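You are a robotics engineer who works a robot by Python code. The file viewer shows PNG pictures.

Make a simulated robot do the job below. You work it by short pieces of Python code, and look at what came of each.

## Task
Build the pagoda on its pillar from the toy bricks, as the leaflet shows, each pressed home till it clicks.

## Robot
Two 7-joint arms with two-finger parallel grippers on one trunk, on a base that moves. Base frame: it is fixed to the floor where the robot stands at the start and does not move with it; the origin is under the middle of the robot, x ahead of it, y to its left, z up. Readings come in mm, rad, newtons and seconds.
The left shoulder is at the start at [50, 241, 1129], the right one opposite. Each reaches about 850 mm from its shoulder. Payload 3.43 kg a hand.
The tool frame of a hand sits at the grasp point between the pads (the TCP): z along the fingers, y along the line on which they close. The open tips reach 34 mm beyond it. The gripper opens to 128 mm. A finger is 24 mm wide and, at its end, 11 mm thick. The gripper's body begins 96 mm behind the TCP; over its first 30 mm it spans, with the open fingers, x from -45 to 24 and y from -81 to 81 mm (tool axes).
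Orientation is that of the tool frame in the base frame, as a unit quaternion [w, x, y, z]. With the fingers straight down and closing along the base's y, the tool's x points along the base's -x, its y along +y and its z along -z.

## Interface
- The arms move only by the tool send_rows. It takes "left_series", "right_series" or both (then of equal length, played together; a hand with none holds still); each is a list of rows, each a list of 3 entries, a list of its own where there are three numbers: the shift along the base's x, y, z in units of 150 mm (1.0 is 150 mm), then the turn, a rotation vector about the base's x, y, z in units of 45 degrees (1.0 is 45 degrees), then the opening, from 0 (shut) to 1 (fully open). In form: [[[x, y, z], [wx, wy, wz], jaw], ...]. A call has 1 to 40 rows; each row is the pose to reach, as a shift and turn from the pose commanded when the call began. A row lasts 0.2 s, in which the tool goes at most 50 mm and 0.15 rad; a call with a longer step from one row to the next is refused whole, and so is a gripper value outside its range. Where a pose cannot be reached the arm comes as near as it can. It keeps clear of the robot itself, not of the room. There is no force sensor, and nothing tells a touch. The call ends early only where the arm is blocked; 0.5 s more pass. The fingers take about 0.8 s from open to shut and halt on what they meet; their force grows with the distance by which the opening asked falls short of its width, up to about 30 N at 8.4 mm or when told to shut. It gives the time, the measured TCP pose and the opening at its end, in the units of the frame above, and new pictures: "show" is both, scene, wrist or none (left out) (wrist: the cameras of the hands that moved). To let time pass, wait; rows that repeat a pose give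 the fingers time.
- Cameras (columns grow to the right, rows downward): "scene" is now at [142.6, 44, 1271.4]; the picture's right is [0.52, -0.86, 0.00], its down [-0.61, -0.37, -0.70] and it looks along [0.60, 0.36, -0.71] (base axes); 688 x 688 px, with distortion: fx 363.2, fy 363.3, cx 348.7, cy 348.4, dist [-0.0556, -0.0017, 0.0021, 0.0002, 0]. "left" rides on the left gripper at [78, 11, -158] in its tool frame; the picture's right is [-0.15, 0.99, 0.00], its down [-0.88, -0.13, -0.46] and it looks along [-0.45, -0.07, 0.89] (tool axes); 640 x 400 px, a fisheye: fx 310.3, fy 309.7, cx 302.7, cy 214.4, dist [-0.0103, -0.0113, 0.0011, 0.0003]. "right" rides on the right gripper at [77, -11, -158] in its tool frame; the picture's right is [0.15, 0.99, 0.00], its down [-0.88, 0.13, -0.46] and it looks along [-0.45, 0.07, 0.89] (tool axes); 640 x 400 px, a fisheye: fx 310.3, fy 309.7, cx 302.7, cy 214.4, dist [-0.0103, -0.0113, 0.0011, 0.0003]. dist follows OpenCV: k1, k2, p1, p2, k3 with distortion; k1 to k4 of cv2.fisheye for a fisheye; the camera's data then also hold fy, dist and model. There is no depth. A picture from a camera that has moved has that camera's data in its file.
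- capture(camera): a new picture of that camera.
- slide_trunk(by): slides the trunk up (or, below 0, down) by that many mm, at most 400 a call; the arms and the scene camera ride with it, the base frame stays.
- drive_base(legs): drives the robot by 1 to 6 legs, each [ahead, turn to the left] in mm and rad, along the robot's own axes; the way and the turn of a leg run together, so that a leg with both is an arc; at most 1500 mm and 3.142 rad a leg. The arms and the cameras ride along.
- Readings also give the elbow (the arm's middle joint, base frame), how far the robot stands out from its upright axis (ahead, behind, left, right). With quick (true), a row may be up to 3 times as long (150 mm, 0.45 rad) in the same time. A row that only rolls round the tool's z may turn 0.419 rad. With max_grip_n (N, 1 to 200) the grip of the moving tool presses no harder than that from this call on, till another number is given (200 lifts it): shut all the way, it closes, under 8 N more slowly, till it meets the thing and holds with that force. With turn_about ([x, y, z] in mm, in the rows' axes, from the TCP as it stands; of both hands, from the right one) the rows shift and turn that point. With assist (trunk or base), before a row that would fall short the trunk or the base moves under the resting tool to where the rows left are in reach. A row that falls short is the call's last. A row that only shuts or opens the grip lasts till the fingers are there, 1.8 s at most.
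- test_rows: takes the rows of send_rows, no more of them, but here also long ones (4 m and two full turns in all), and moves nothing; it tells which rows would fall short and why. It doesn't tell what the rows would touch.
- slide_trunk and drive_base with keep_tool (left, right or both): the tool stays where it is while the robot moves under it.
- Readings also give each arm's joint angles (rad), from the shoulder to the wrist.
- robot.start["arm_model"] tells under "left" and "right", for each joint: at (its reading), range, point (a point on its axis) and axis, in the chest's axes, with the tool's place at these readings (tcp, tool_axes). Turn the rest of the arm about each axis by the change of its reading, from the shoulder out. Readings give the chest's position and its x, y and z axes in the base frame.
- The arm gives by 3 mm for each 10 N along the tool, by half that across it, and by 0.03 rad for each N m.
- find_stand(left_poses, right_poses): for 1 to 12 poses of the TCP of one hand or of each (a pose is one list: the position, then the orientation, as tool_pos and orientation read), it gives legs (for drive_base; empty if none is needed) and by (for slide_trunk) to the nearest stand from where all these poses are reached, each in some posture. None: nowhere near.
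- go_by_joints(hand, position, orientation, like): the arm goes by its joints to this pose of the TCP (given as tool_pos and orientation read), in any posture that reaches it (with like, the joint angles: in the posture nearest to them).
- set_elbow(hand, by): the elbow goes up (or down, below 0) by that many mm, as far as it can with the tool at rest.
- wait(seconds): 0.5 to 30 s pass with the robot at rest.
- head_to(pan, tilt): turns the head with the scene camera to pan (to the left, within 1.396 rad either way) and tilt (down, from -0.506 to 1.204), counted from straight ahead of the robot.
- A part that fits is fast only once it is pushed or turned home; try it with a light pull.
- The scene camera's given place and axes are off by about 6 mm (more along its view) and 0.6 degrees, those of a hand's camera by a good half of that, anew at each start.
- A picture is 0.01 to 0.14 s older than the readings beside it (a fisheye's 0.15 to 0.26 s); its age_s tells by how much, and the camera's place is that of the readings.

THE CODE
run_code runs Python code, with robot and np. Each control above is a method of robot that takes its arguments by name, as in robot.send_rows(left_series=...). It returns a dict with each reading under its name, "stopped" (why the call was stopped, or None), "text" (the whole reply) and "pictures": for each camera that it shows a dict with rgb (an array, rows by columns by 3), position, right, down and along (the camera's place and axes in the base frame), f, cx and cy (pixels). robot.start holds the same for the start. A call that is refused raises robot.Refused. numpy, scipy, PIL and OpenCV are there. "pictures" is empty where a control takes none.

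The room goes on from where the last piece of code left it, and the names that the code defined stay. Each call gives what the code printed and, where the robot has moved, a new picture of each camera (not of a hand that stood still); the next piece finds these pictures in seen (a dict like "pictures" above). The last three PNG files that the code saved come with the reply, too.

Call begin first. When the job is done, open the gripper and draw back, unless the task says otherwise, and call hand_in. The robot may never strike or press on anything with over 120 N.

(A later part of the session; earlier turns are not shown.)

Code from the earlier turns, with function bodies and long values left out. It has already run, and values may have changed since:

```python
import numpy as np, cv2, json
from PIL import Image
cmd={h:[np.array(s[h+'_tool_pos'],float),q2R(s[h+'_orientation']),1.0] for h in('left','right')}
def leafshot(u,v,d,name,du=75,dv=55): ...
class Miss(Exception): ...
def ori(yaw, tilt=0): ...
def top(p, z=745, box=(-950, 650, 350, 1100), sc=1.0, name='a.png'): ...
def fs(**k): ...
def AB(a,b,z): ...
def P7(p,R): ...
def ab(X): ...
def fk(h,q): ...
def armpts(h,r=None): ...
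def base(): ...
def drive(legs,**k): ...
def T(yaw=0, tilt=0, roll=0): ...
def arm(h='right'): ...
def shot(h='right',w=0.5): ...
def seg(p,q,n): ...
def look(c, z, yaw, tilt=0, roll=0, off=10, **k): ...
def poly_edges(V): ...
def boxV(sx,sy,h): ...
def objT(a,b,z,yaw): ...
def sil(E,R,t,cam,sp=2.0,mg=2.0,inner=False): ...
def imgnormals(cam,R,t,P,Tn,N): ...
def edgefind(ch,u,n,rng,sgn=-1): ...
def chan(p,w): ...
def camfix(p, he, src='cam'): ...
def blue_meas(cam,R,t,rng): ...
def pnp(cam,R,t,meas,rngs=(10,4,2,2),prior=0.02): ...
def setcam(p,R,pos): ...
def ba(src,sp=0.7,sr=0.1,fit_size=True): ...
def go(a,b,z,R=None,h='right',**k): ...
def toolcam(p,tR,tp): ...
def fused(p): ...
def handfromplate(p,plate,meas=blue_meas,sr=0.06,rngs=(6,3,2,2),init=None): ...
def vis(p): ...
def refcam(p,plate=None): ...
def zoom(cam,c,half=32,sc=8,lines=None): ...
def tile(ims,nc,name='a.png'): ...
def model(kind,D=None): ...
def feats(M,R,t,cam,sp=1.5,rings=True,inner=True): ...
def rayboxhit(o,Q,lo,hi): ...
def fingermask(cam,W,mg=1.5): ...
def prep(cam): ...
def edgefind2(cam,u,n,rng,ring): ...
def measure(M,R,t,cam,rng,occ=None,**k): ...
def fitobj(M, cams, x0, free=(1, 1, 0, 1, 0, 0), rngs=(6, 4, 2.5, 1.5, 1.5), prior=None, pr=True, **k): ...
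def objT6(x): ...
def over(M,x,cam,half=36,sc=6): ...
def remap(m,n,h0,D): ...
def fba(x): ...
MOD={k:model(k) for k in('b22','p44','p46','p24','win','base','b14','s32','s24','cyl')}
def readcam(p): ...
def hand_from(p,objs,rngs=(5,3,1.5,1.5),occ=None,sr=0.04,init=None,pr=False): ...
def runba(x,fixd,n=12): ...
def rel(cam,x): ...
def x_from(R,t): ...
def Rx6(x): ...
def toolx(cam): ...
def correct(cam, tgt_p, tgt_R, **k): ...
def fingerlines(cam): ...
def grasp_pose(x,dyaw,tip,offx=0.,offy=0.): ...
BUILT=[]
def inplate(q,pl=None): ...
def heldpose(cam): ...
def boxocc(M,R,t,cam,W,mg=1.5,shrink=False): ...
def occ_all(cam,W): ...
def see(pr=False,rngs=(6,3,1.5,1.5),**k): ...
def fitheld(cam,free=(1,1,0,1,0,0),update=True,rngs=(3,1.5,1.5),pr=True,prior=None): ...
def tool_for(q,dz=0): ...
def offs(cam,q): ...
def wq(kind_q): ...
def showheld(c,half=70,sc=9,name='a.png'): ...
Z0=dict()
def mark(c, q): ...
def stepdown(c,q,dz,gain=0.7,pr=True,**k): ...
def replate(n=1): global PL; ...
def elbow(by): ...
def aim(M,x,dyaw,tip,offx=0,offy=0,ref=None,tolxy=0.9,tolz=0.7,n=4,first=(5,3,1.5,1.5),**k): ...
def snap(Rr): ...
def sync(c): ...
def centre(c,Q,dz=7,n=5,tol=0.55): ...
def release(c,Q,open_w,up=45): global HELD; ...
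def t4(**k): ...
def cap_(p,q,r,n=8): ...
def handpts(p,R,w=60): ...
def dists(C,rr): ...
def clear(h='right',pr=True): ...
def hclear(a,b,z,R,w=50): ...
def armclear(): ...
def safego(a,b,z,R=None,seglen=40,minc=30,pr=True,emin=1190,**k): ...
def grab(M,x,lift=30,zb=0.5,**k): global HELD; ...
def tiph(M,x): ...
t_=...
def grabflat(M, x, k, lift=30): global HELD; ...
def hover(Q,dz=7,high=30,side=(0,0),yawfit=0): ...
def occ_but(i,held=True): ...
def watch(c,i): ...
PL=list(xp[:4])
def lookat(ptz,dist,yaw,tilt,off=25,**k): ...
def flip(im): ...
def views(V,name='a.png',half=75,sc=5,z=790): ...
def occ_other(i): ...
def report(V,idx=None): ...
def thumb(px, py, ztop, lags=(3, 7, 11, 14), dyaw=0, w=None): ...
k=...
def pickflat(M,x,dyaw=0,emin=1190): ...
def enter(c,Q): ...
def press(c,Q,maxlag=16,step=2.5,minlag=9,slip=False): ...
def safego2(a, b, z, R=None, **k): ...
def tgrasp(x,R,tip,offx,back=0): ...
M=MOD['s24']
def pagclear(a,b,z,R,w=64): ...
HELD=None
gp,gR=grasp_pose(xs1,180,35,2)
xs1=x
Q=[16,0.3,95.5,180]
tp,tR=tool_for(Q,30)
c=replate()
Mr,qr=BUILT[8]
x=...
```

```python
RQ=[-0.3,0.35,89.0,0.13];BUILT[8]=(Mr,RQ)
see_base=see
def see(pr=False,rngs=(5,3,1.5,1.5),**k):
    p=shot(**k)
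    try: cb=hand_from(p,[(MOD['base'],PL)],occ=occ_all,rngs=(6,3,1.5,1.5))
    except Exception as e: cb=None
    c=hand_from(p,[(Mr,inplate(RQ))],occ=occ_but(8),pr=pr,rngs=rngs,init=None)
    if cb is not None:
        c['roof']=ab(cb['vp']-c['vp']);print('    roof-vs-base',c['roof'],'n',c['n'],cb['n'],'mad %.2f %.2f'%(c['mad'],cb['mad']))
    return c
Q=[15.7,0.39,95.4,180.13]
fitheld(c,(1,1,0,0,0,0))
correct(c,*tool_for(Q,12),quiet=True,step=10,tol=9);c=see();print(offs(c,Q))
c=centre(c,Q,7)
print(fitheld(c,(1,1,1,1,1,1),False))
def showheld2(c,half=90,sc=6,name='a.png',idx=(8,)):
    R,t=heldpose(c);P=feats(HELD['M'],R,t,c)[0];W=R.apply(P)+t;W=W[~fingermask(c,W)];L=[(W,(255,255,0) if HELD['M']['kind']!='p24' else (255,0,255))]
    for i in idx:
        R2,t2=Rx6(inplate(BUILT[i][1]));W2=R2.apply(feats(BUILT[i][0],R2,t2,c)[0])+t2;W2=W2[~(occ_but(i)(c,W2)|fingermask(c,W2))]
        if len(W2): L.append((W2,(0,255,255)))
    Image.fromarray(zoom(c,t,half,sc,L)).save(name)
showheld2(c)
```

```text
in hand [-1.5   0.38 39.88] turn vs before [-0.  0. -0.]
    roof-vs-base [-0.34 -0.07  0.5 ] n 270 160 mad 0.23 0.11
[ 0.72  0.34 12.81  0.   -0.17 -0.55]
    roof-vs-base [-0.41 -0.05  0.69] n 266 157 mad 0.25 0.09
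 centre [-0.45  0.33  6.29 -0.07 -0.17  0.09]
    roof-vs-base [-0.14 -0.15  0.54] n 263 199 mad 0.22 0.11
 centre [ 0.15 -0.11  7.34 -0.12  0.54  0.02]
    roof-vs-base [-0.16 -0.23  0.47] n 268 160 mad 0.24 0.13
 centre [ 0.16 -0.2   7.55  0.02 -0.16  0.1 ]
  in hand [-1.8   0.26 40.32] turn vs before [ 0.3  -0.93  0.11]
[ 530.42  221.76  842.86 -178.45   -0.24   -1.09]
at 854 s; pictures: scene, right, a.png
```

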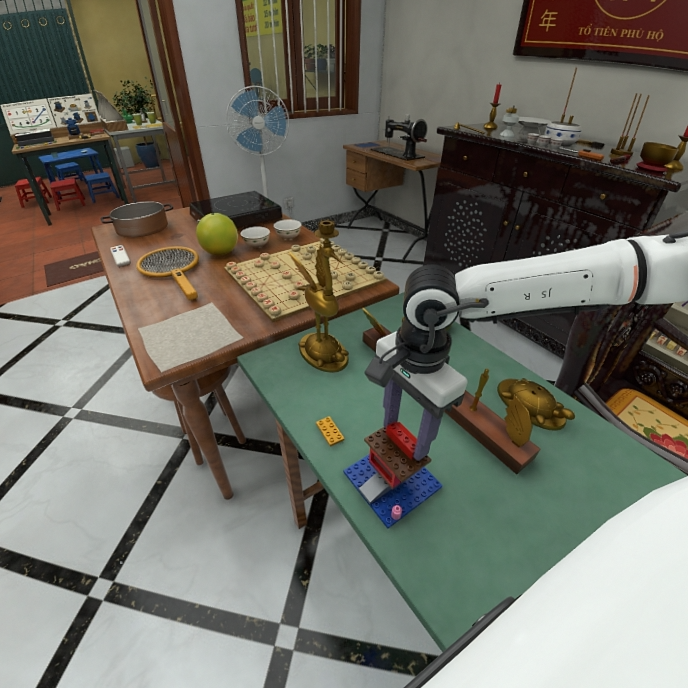

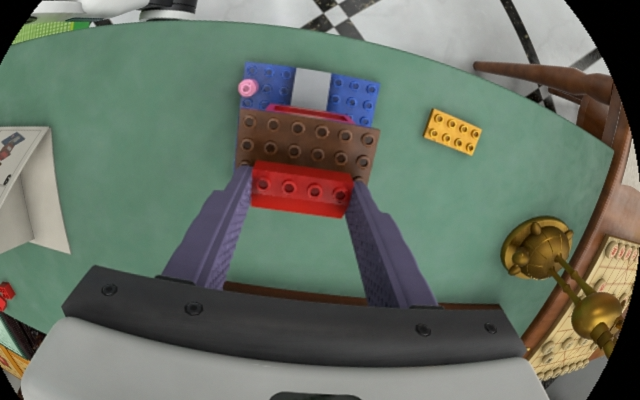

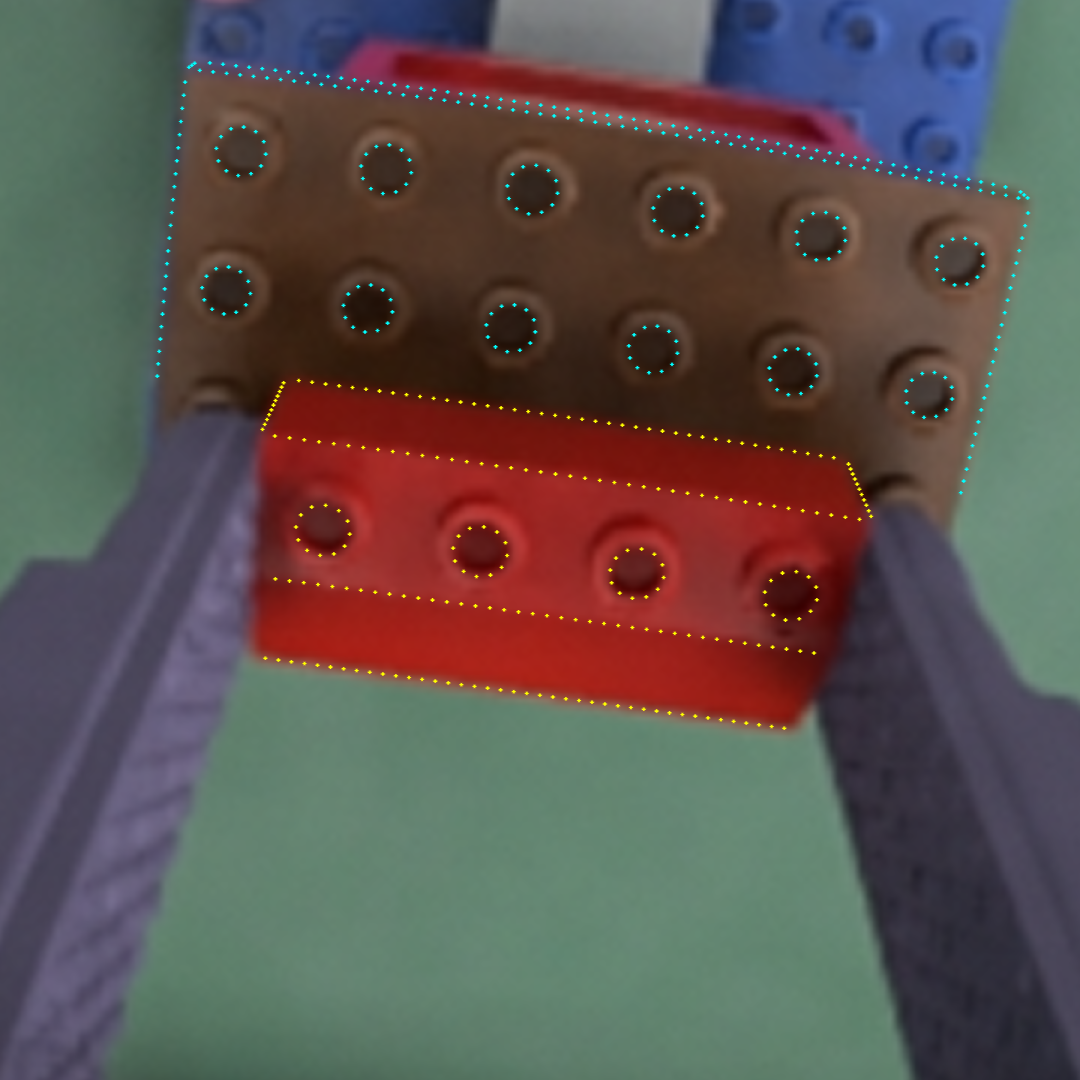

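```python
Q=[15.7,0.39,95.4,180.13]
c=enter(c,Q);showheld2(c)
```

```text
roof-vs-base [-0.29 -0.23  0.48] n 267 149 mad 0.23 0.12
aim 5.3 offs [-0.08 -0.02  4.62 -0.03 -0.1  -0.08] lag -0.7 plate-vs-reading [-0.12 -1.4   1.09] w 62.4 mad 0.23
    roof-vs-base [-0.27 -0.27  0.7 ] n 270 159 mad 0.25 0.12
aim 3.5 offs [-0.04  0.02  4.25 -0.03 -0.11 -0.08] lag 0.7 plate-vs-reading [-0.19 -1.44  0.96] w 62.4 mad 0.25
    roof-vs-base [-0.18 -0.28  0.63] n 265 155 mad 0.26 0.12
aim 2.0 offs [-0.08 -0.03  4.02  0.04 -0.15 -0.16] lag 2.0 plate-vs-reading [ 0.38 -0.76  1.27] w 62.4 mad 0.26
at 857 s; pictures: scene, right, a.png
```

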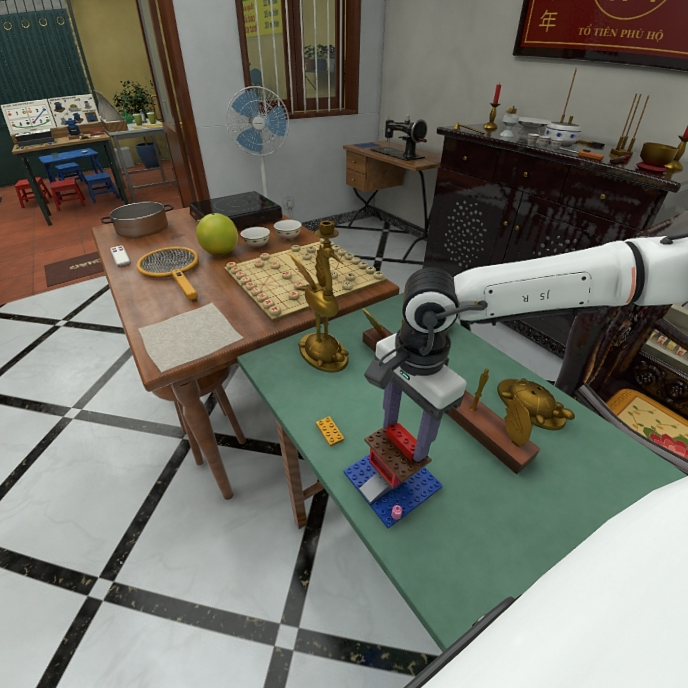

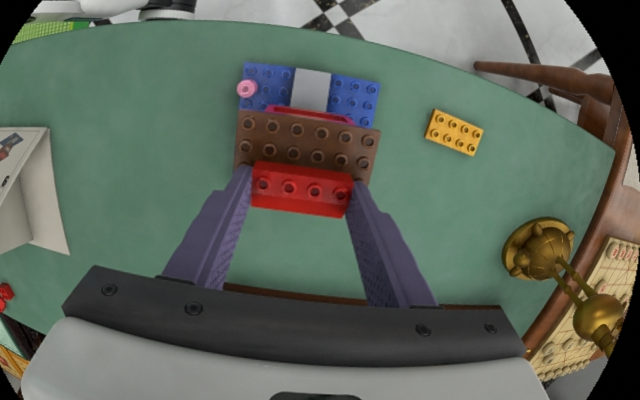

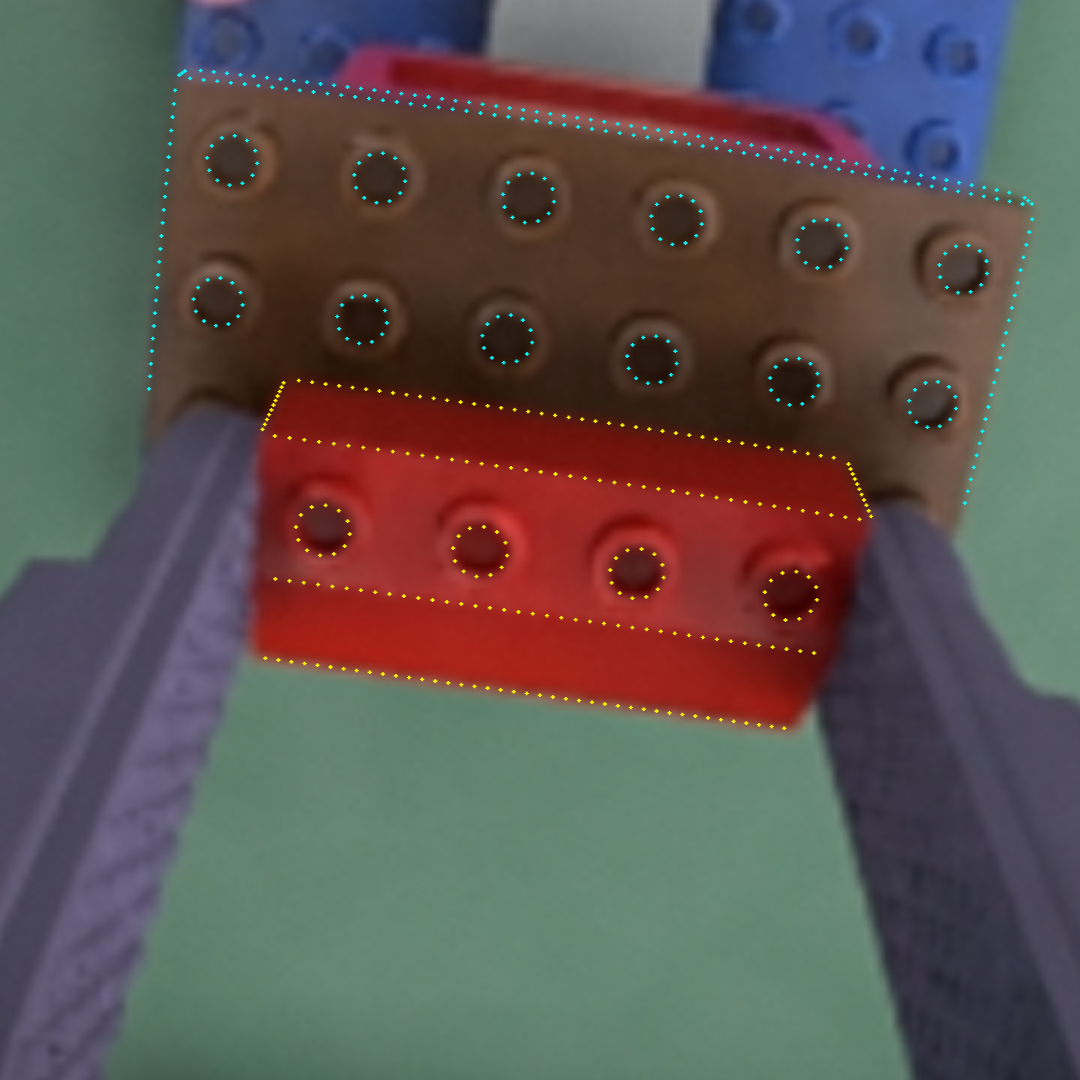

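```python
def press(c,Q,maxlag=16,step=2.5,minlag=9,slip=False,madmax=0.36):
    o=offs(c,Q);z0=o[2];dz=cmd['right'][0][2]-Z0['off'];hist=[];o0=o;r0=c.get('roof')
    while True:
        dz-=step;c=stepdown(c,Q,dz,gain=0);o=offs(c,Q);hist.append(o[2]);lag=o[2]-dz
        if slip:
            xs_=fitheld(c,(1,1,1,1,1,1),False);r=rel(c,xs_)
            if np.linalg.norm(r[1]-HELD['rel'][1])>2.2 or (r[0]*HELD['rel'][0].inv()).magnitude()>0.045: print('SLIP');return c,False
        if np.hypot(*(o-o0)[:2])>1.0 or c['mad']>madmax: print('SIDEWAYS');return c,False
        if r0 is not None and 'roof' in c and np.hypot(*(c['roof']-r0)[:2])>1.2: print('LEAN');return c,False
        if len(hist)>=3 and hist[-3]-hist[-1]<0.25 and z0-o[2]>2.6 and lag>minlag: print('home; travel %.2f'%(z0-o[2]));return c,True
        if lag>maxlag or o[2]<-1.5: print('limit; travel %.2f'%(z0-o[2]));return c,False
Q=[15.7,0.39,95.4,180.13]
c,ok=press(c,Q,maxlag=7,step=2,minlag=11,slip=True);showheld2(c)
```

```text
roof-vs-base [-0.39 -0.13  0.67] n 271 161 mad 0.27 0.11
aim 0.0 offs [ 0.01  0.06  3.74 -0.03 -0.28 -0.06] lag 3.7 plate-vs-reading [ 0.43 -0.15  1.28] w 62.4 mad 0.27
  in hand [-1.85  0.26 40.41] turn vs before [ 0.3  -0.94  0.12]
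    roof-vs-base [-0.25  0.03  0.41] n 268 154 mad 0.25 0.11
aim -2.0 offs [-0.11  0.    3.86 -0.12 -0.2  -0.2 ] lag 5.9 plate-vs-reading [0.46 0.08 1.13] w 62.4 mad 0.25
  in hand [-1.87  0.29 40.44] turn vs before [ 0.24 -0.96  0.09]
    roof-vs-base [-0.42  0.04  0.66] n 268 147 mad 0.29 0.12
aim -4.0 offs [ 0.11  0.07  3.56 -0.16 -0.26 -0.11] lag 7.6 plate-vs-reading [ 0.49 -0.53  0.98] w 62.4 mad 0.29
  in hand [-1.85  0.28 40.4 ] turn vs before [ 0.21 -0.95  0.07]
limit; travel 0.46
at 860 s; pictures: scene, a.png
```

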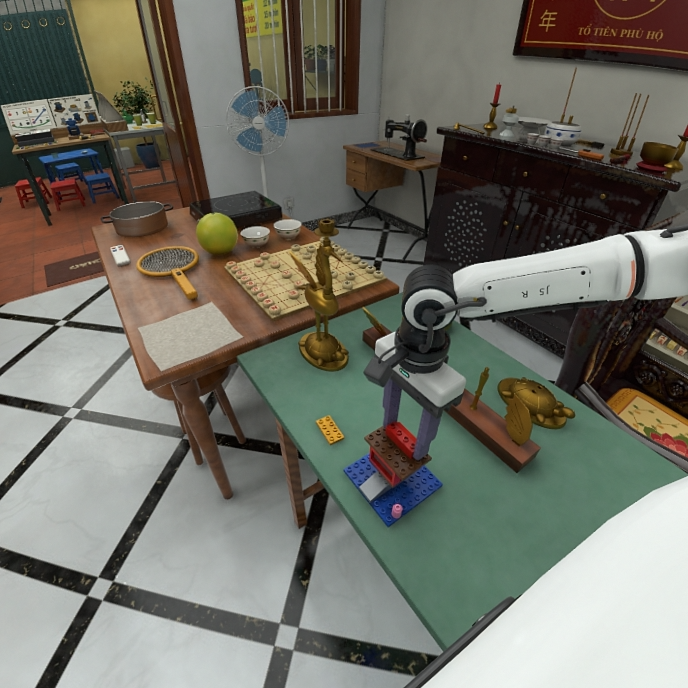

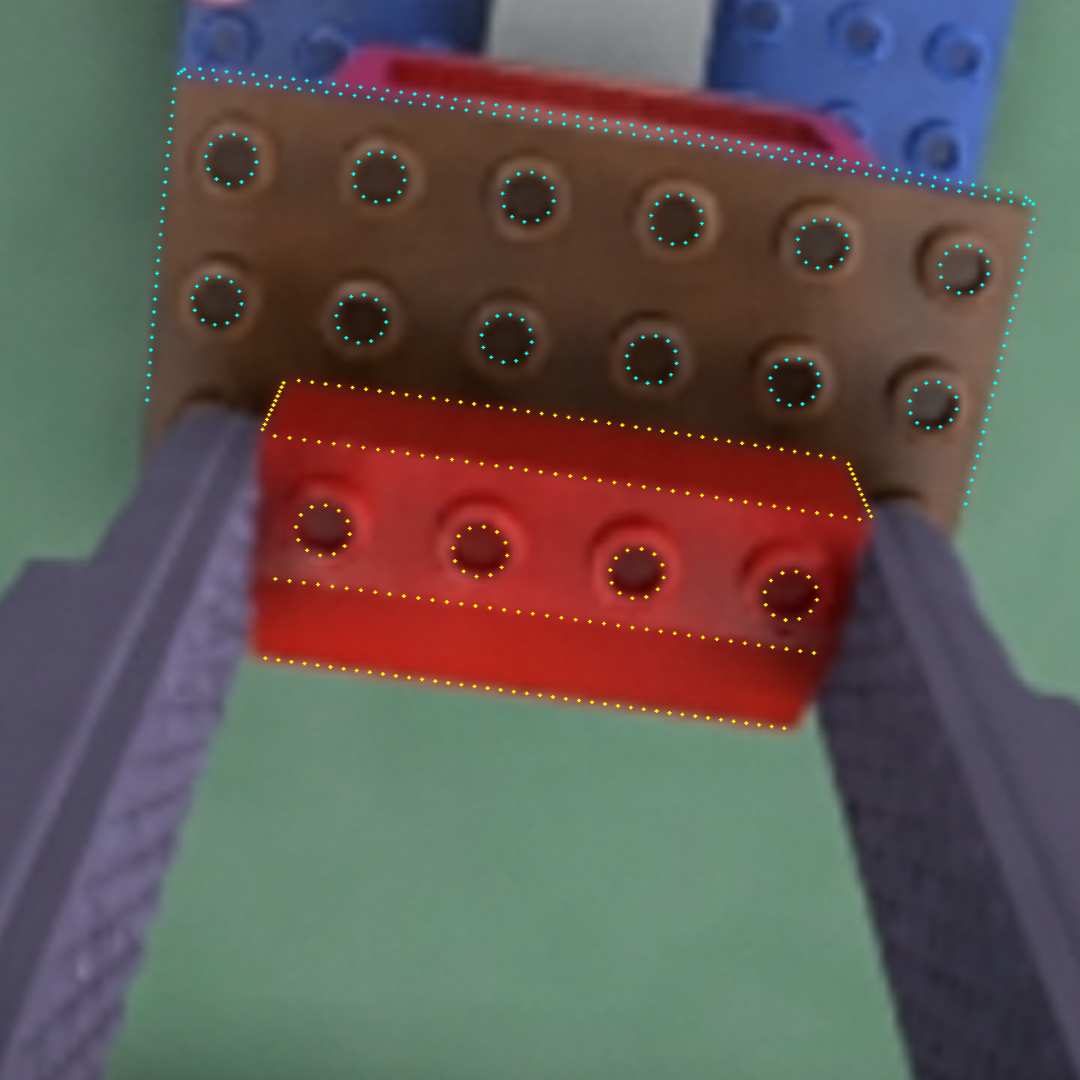

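```python
Q=[15.7,0.39,95.4,180.13]
c,ok=press(c,Q,maxlag=10.5,step=2,minlag=10,slip=True);showheld2(c)
```

```text
roof-vs-base [-0.33  0.22  0.37] n 264 165 mad 0.24 0.12
aim -6.0 offs [-0.22  0.02  1.59 -0.04 -0.45 -0.18] lag 7.6 plate-vs-reading [ 0.87 -0.53 -0.77] w 62.4 mad 0.24
  in hand [-1.94  0.24 40.56] turn vs before [ 0.35 -0.97  0.12]
    roof-vs-base [-0.43  0.39  0.45] n 271 173 mad 0.28 0.13
aim -8.0 offs [-0.12  0.02  1.39 -0.13 -0.51 -0.22] lag 9.4 plate-vs-reading [ 0.74 -0.57 -0.65] w 62.4 mad 0.28
  in hand [-1.99  0.25 40.65] turn vs before [ 0.4  -1.05  0.15]
    roof-vs-base [-0.51 -0.03  0.37] n 269 161 mad 0.25 0.12
aim -10.0 offs [-0.1   0.01  1.14 -0.26 -0.5  -0.14] lag 11.1 plate-vs-reading [ 0.75 -1.22 -0.17] w 62.4 mad 0.25
  in hand [-1.92  0.25 40.51] turn vs before [ 0.32 -0.99  0.1 ]
limit; travel 2.42
at 863 s; pictures: scene, a.png
```

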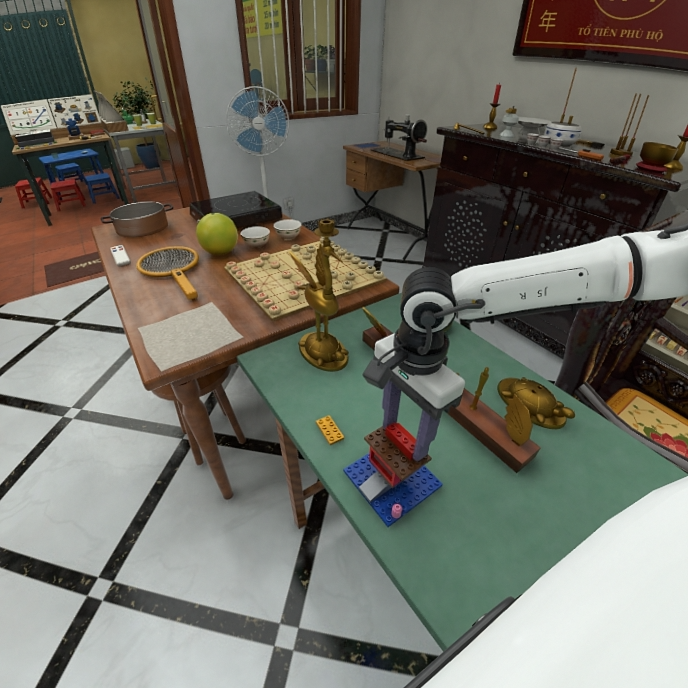

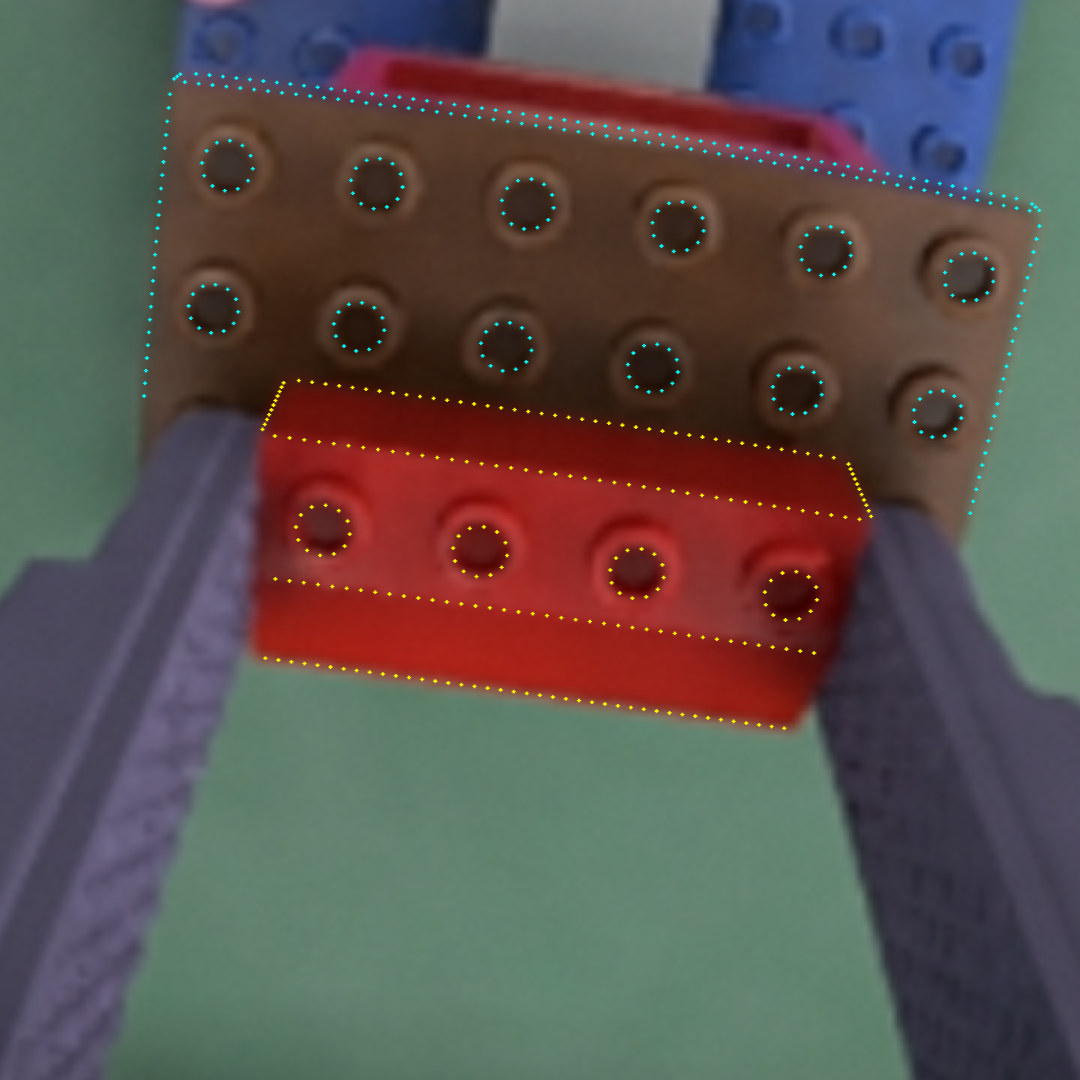

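```python
Q=[15.7,0.39,95.4,180.13]
c,ok=press(c,Q,maxlag=14,step=2,minlag=12,slip=True);showheld2(c)
```

```text
roof-vs-base [-0.27  0.01  0.15] n 261 155 mad 0.24 0.11
aim -12.0 offs [-0.21  0.    1.06 -0.28 -0.34 -0.21] lag 13.1 plate-vs-reading [ 0.81 -1.04 -0.16] w 62.4 mad 0.24
  in hand [-1.95  0.23 40.55] turn vs before [ 0.34 -0.97  0.1 ]
    roof-vs-base [-0.51 -0.13  0.24] n 266 162 mad 0.23 0.11
aim -14.0 offs [-0.1   0.05  0.92 -0.11 -0.31 -0.17] lag 14.9 plate-vs-reading [ 0.88 -0.87 -0.05] w 62.4 mad 0.23
  in hand [-1.95  0.18 40.42] turn vs before [ 0.53 -0.97  0.08]
limit; travel 0.22
at 865 s; pictures: scene, a.png
```

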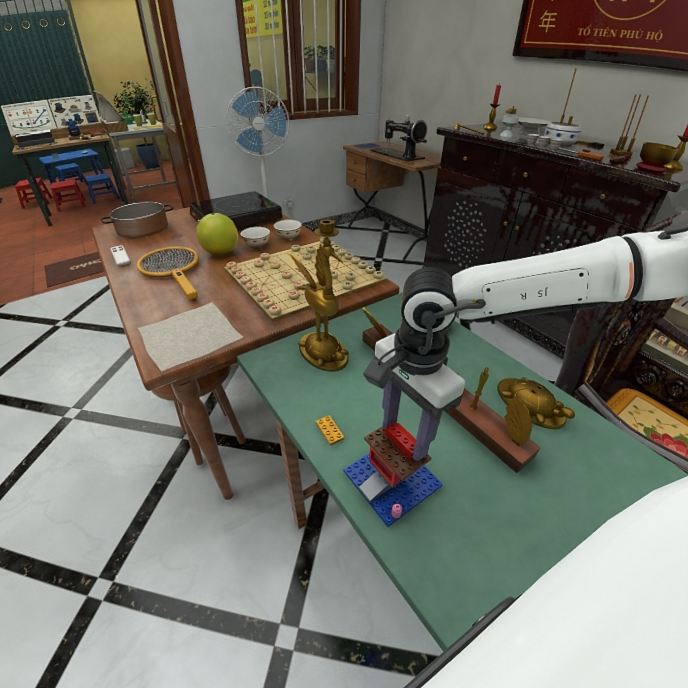

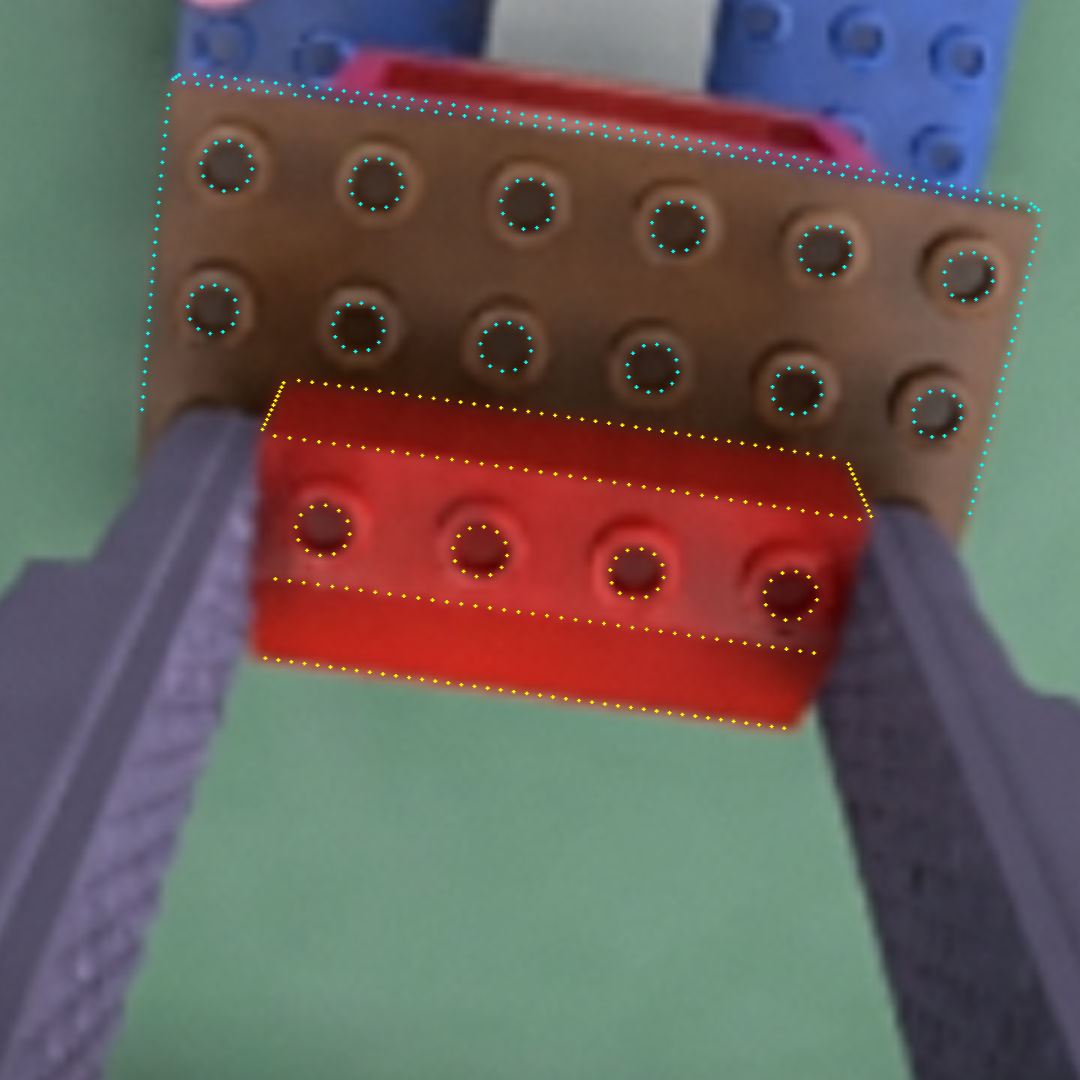

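```python
Q=[15.7,0.39,95.4,180.13]
c=stepdown(c,Q,-5,gain=0)
c=release(c,Q,80)
print(len(BUILT))
cr=see()
x=fitobj(M,[cr],inplate(Q),free=(1,1,1,1,0,0),rngs=(3,1.5,1.5));print(x-inplate(Q))
safego(500,221,950,T(1.4),pr=False)
lookat(835,110,1.4,35)
V=[replate()];sync(V[0]);print(V[0]['mad'],V[0]['n'])
Image.fromarray(flip(zoom(V[0],AB(PL[0],PL[1],820),65,8))).save('a.png')
```

```text
roof-vs-base [-0.47 -0.16  0.31] n 264 166 mad 0.23 0.11
aim -5.0 offs [-0.08  0.03  0.77 -0.09 -0.25 -0.22] lag 5.8 plate-vs-reading [ 0.75 -0.93  0.13] w 62.4 mad 0.23
    roof-vs-base [-0.39 -0.22  0.16] n 261 162 mad 0.22 0.12
aim -0.0 offs [-0.16  0.01  0.95 -0.08 -0.23 -0.18] lag 1.0 plate-vs-reading [ 0.83 -0.9   0.04] w 62.4 mad 0.22
base [516.19 220.88 740.35   1.52   0.     0.  ] mad 0.11 n 176
10
    roof-vs-base [-0.04  0.26 -0.41] n 344 161 mad 0.14 0.13
s24 [531.76 221.66 836.54 181.73   0.     0.  ] mad 0.16 n 280
[-0.11 -0.02  0.78  0.08  0.    0.  ]
at [472. 221. 941.] worst {'leaflet': 205, 'chair': 323, 'crane': 205, 'rack': 235} arm {'leaflet': 231, 'chair': 381, 'crane': 323, 'rack': 336} elbow [ 600.  138. 1257.] [1.857, 0.606, -2.1, 2.033, -1.653, 1.737, -0.223]
base [513.88 221.   740.35   1.64   0.     0.  ] mad 0.15 n 516
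0.12351286335358681 486
at 875 s; pictures: scene, right, a.png
```

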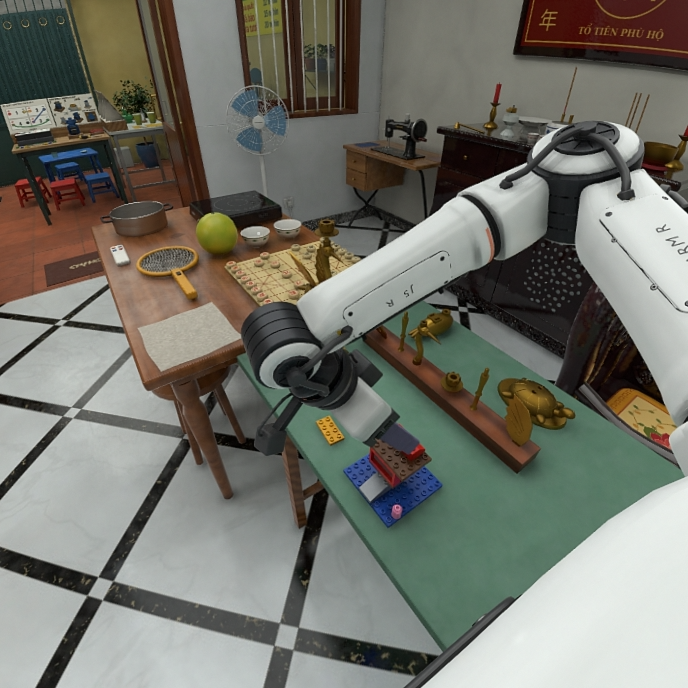

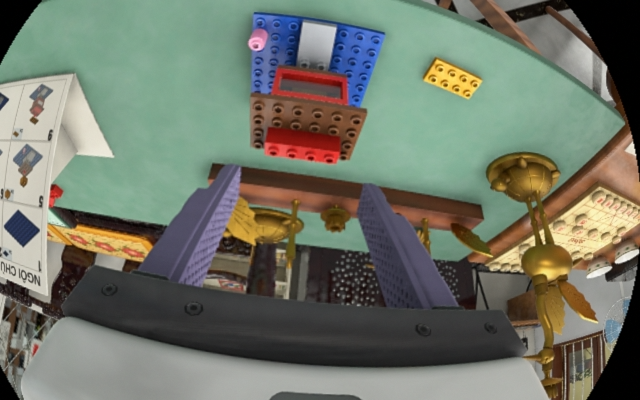

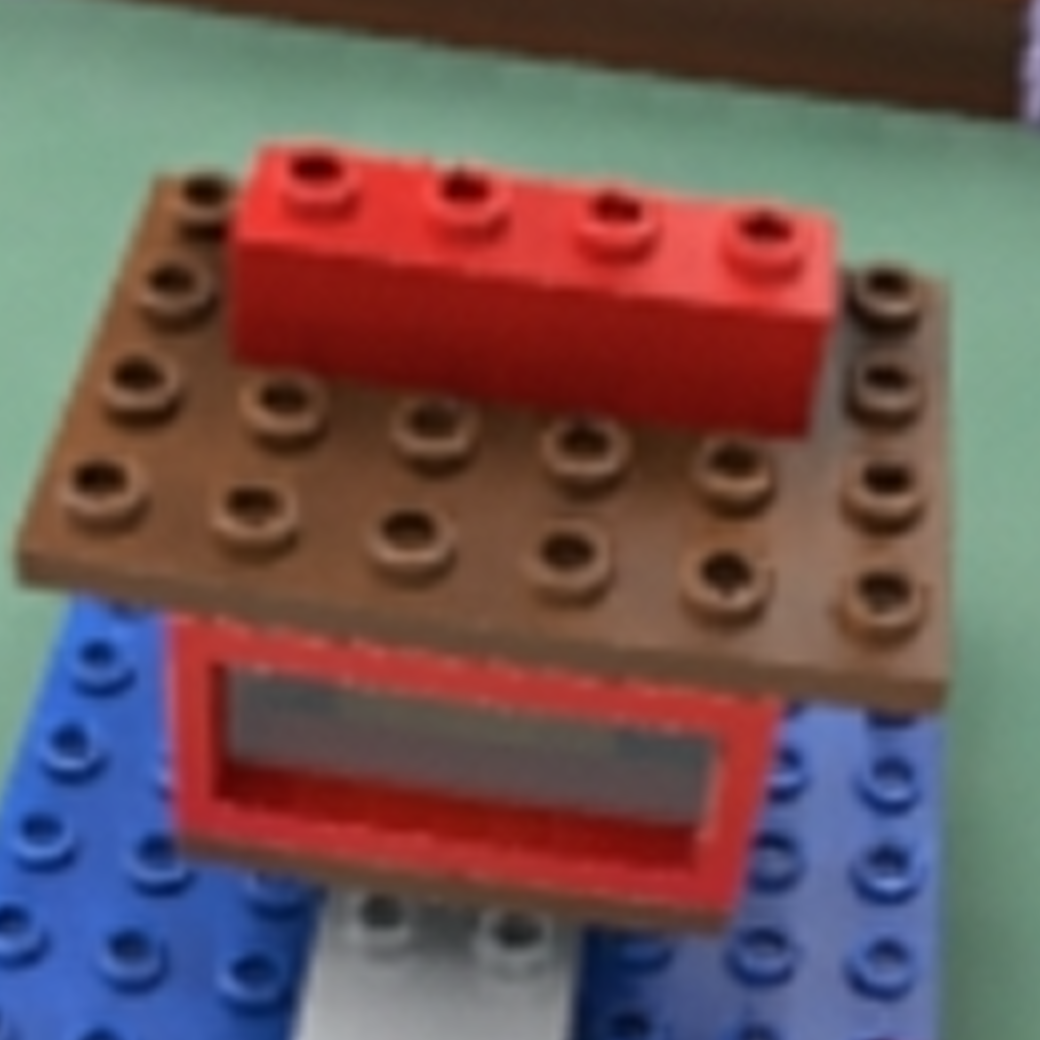

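```python
for yaw in (-30,30):
    lookat(835,115,yaw,45,pr=False)
    V.append(see_base());print(V[-1]['mad'],V[-1]['n'],clear(pr=False))
report(V,[4,6,7,8,9])
for i in (8,9):
    Mi,q=BUILT[i];x=fitobj(Mi,V,inplate(q),free=(1,1,1,1,1,1),rngs=(2,1.5),occ=occ_other(i),pr=False);print(i,x-inplate([0,0,0,0]))
views(V[1:],half=60,sc=6,z=825)
```

```text
0.23128943850278233 583 {'leaflet': 242, 'chair': 441, 'crane': 176, 'rack': 231}
0.17478183865599112 540 {'leaflet': 245, 'chair': 431, 'crane': 299, 'rack': 239}
4 p44 dx,dy -0.46 0.12 z 45.44
6 win dx,dy -6.82 -2.55 z 51.70
7 win dx,dy -0.16 0.05 z 51.43
8 p46 dx,dy -0.10 -0.12 z 89.69
9 s24 dx,dy -0.28 0.03 z 96.15
8 [-0.35  0.23 89.72 -0.02 -0.44 -0.29]
9 [ 16.26   0.94  96.69 180.45   0.02  -2.76]
at 881 s; pictures: scene, right, a.png
```

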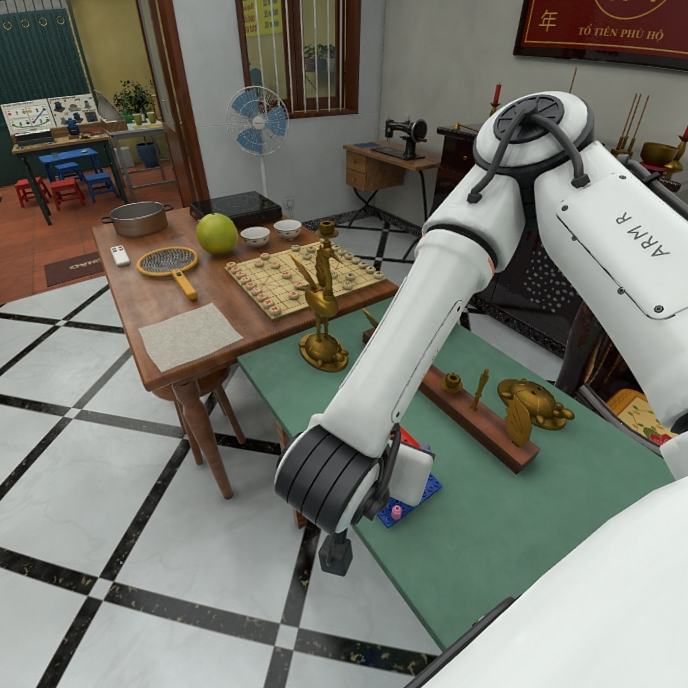

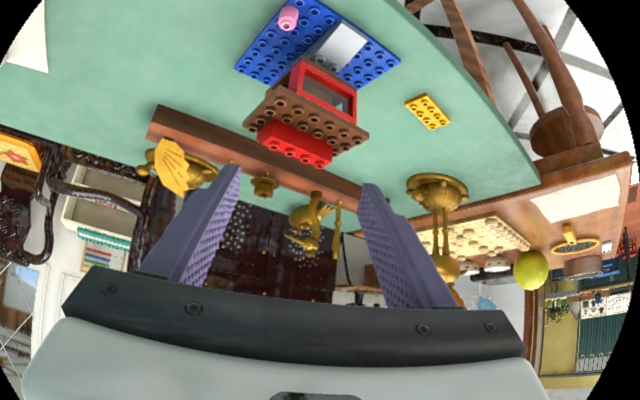

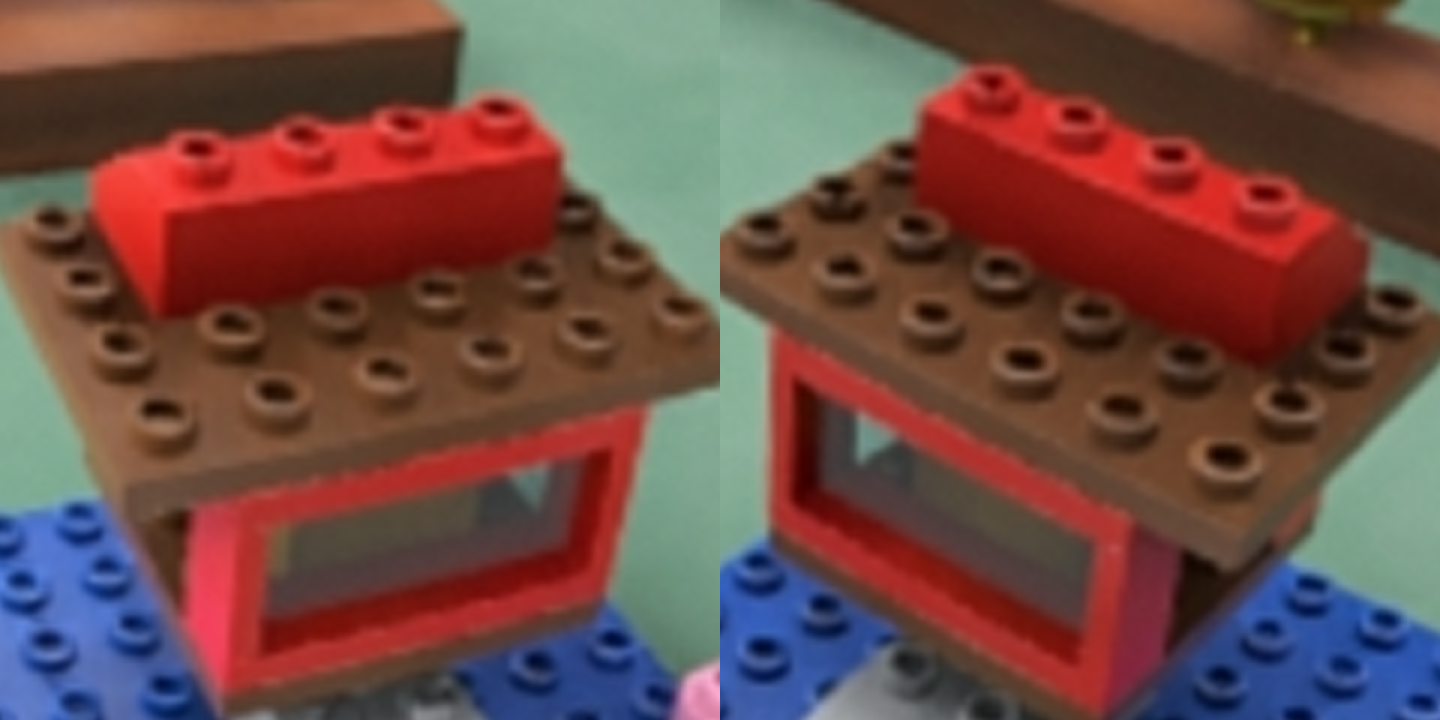

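```python
lookat(835,115,55,42,pr=True)
lookat(835,115,85,42,pr=True)
V.append(see_base());k=V[-1];print(k['mad'],k['n'])
Mi,q=BUILT[9];x=fitobj(Mi,[k],inplate(q),free=(1,1,1,0,0,0),rngs=(2,1.5),occ=occ_other(9),pr=False);print(x-inplate([0,0,0,0]))
x6=fitobj(Mi,V,inplate(q),free=(1,1,1,1,1,1),rngs=(2,1.5),occ=occ_other(9),pr=False);print(x6-inplate([0,0,0,0]))
R_,t_=Rx6(x);W=R_.apply(feats(Mi,R_,t_,k)[0])+t_
tile([flip(zoom(k,AB(PL[0],PL[1],835),45,8)),flip(zoom(k,AB(PL[0],PL[1],835),45,8,[(W,(255,255,0))]))],2,'a.png')
print(Mi['V'])
```

```text
right t=881.6 pos [407.1 297.2 934.8] err [-12.1    5.58  -2.39] roterr(deg) [  1.27  -1.06 -12.44] w 80.7 stop None
clock: 881.6
left_tool_pos: [-60.2, 90.0, 1139.2]
left_orientation: [0.002, 0.792, -0.61, 0.002]
left_width: 127.9
left_joint angles: [-0.23, 2.203, 0.824, 2.3, 2.367, -1.504, 1.04]
left_elbow: [-259.9, -132.2, 1379.4]
right_tool_pos: [407.1, 297.2, 934.8]
right_orientation: [0.327, -0.448, 0.813, 0.176]
right_width: 80.7
right_joint angles: [1.965, 0.511, -2.388, 2.508, -2.117, 1.665, -0.297]
right_elbow: [522.2, 284.5, 1288.0]
right hand out of reach, approached as far as the arm can: row 1 (row 1: joint 4 at its end (1 is at the shoulder); short by 7.0 mm and 0.105 rad)
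right joints allow a turn about the tool's z of: [3.491, -2.793]
trunk travel left (down, up): [-366.0, 35.0]
robot x, y, heading: [233.5, -110.2, 1.827]
stands out: [409.0, 280.0, 552.0, 451.0]
chest position: [233.1, -111.4, 1194.9]
chest axes: [[-0.2554, 0.9668, 0.0001], [-0.9668, -0.2554, 0.0001], [0.0001, 0.0, 1.0]]
head pan, tilt: [-0.6, 0.698]
Traceback (most recent call last):
  File "code106", line 1, in <module>
    lookat(835,115,55,42,pr=True)
    ~~~~~~^^^^^^^^^^^^^^^^^^^^^^^
  File "code78", line 4, in lookat
    R=T(yaw,tilt);P=AB(PL[0],PL[1],ptz)-R.apply([off,0,dist]);safego(*ab(P),R,**k)
                                                              ~~~~~~^^^^^^^^^^^^^^
  File "code52", line 13, in safego
    mv('right',p,Ri,quiet=True,tol=9,**k);cl=clear(pr=False)
    ~~^^^^^^^^^^^^^^^^^^^^^^^^^^^^^^^^^^^
  File "code10", line 21, in mv
    print(r['text']); resync(h); raise Miss()
                                 ^^^^^^^^^^^^
Miss
at 882 s; pictures: scene, right
```

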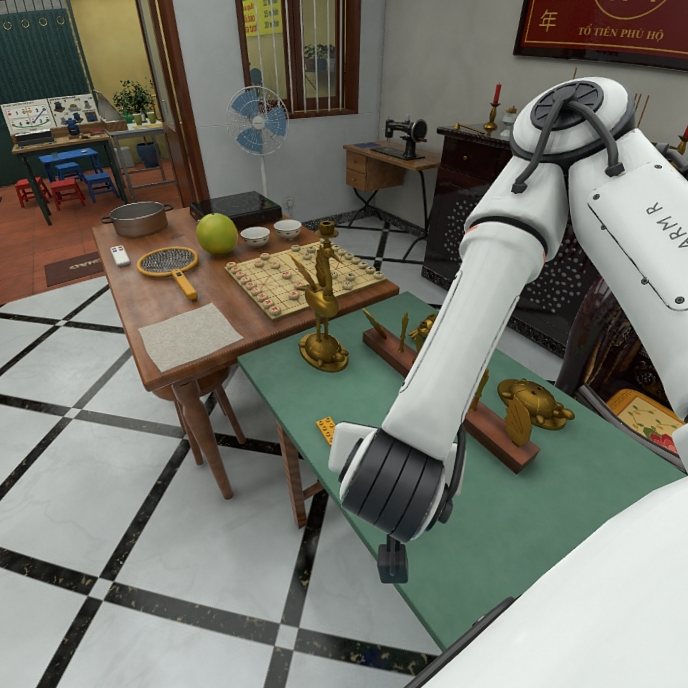

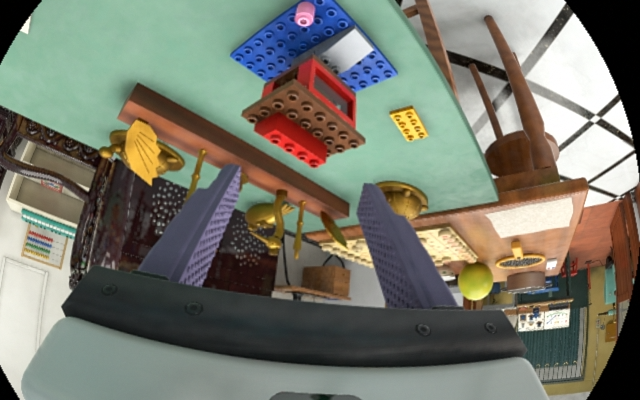

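```python
sync(readcam(shot()))
safego(500,230,1000,T(40,30))
drive([[-130,0]]);sync(readcam(shot()));clear()
safego(500,190,1000,T(70,35),emin=1240)
lookat(835,115,85,42,pr=True,emin=1240)
k=replate();sync(k);print(k['mad'],k['n']);VS=[k]
Mi,q=BUILT[9];x=fitobj(Mi,[k],inplate(q),free=(1,0,1,0,0,0),rngs=(2,1.5),occ=occ_other(9),pr=False);print(x-inplate([0,0,0,0]))
x6=fitobj(Mi,[k],inplate(q),free=(1,0,1,0,0,1),rngs=(2,1.5),occ=occ_other(9),pr=False);print(x6-inplate([0,0,0,0]))
R_,t_=Rx6(x);W=R_.apply(feats(Mi,R_,t_,k)[0])+t_
tile([flip(zoom(k,AB(PL[0],PL[1],835),45,8)),flip(zoom(k,AB(PL[0],PL[1],835),45,8,[(W,(255,255,0))]))],2,'a.png')
print(Mi['V'])
```

```text
at [ 500.  233. 1000.] worst {'leaflet': 220, 'chair': 347, 'crane': 235, 'rack': 206} arm {'leaflet': 220, 'chair': 347, 'crane': 385, 'rack': 382} elbow [ 675.   50. 1301.] [2.194, 0.922, -2.215, 2.33, -1.82, 1.531, -0.932]
base(a,b),heading (array([ 196.39, -296.74]), np.float64(89.39291027283599)) None []
clear {'leaflet': 191, 'chair': 399, 'crane': 355, 'rack': 255} elbow [ 675.  -81. 1300.] q [2.194, 0.923, -2.217, 2.334, -1.824, 1.531, -0.929]
at [501. 193. 999.] worst {'leaflet': 189, 'chair': 377, 'crane': 292, 'rack': 199} arm {'leaflet': 189, 'chair': 377, 'crane': 470, 'rack': 396} elbow [ 696.  -95. 1266.] [2.051, 1.044, -2.136, 2.194, -2.094, 1.283, -1.553]
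at [510. 165. 938.] worst {'leaflet': 120, 'chair': 368, 'crane': 309, 'rack': 175} arm {'leaflet': 137, 'chair': 378, 'crane': 501, 'rack': 362} elbow [ 724. -143. 1238.] [2.107, 1.223, -2.506, 2.342, -2.571, 0.984, -1.564]
base [514.73 221.78 740.35   1.57   0.     0.  ] mad 0.15 n 580
0.15212138116765808 572
[ 15.58   0.82  96.18 180.13   0.     0.  ]
[ 15.75   0.82  96.2  180.13   0.    -1.26]
[[-15.76 -31.76   0.  ]
 [ 15.76 -31.76   0.  ]
 [ 15.76 -31.76  19.2 ]
 [  0.   -31.76  19.2 ]
 [-15.76 -31.76   6.4 ]
 [-15.76  31.76   0.  ]
 [ 15.76  31.76   0.  ]
 [ 15.76  31.76  19.2 ]
 [  0.    31.76  19.2 ]
 [-15.76  31.76   6.4 ]]
at 892 s; pictures: scene, right, left, a.png
```

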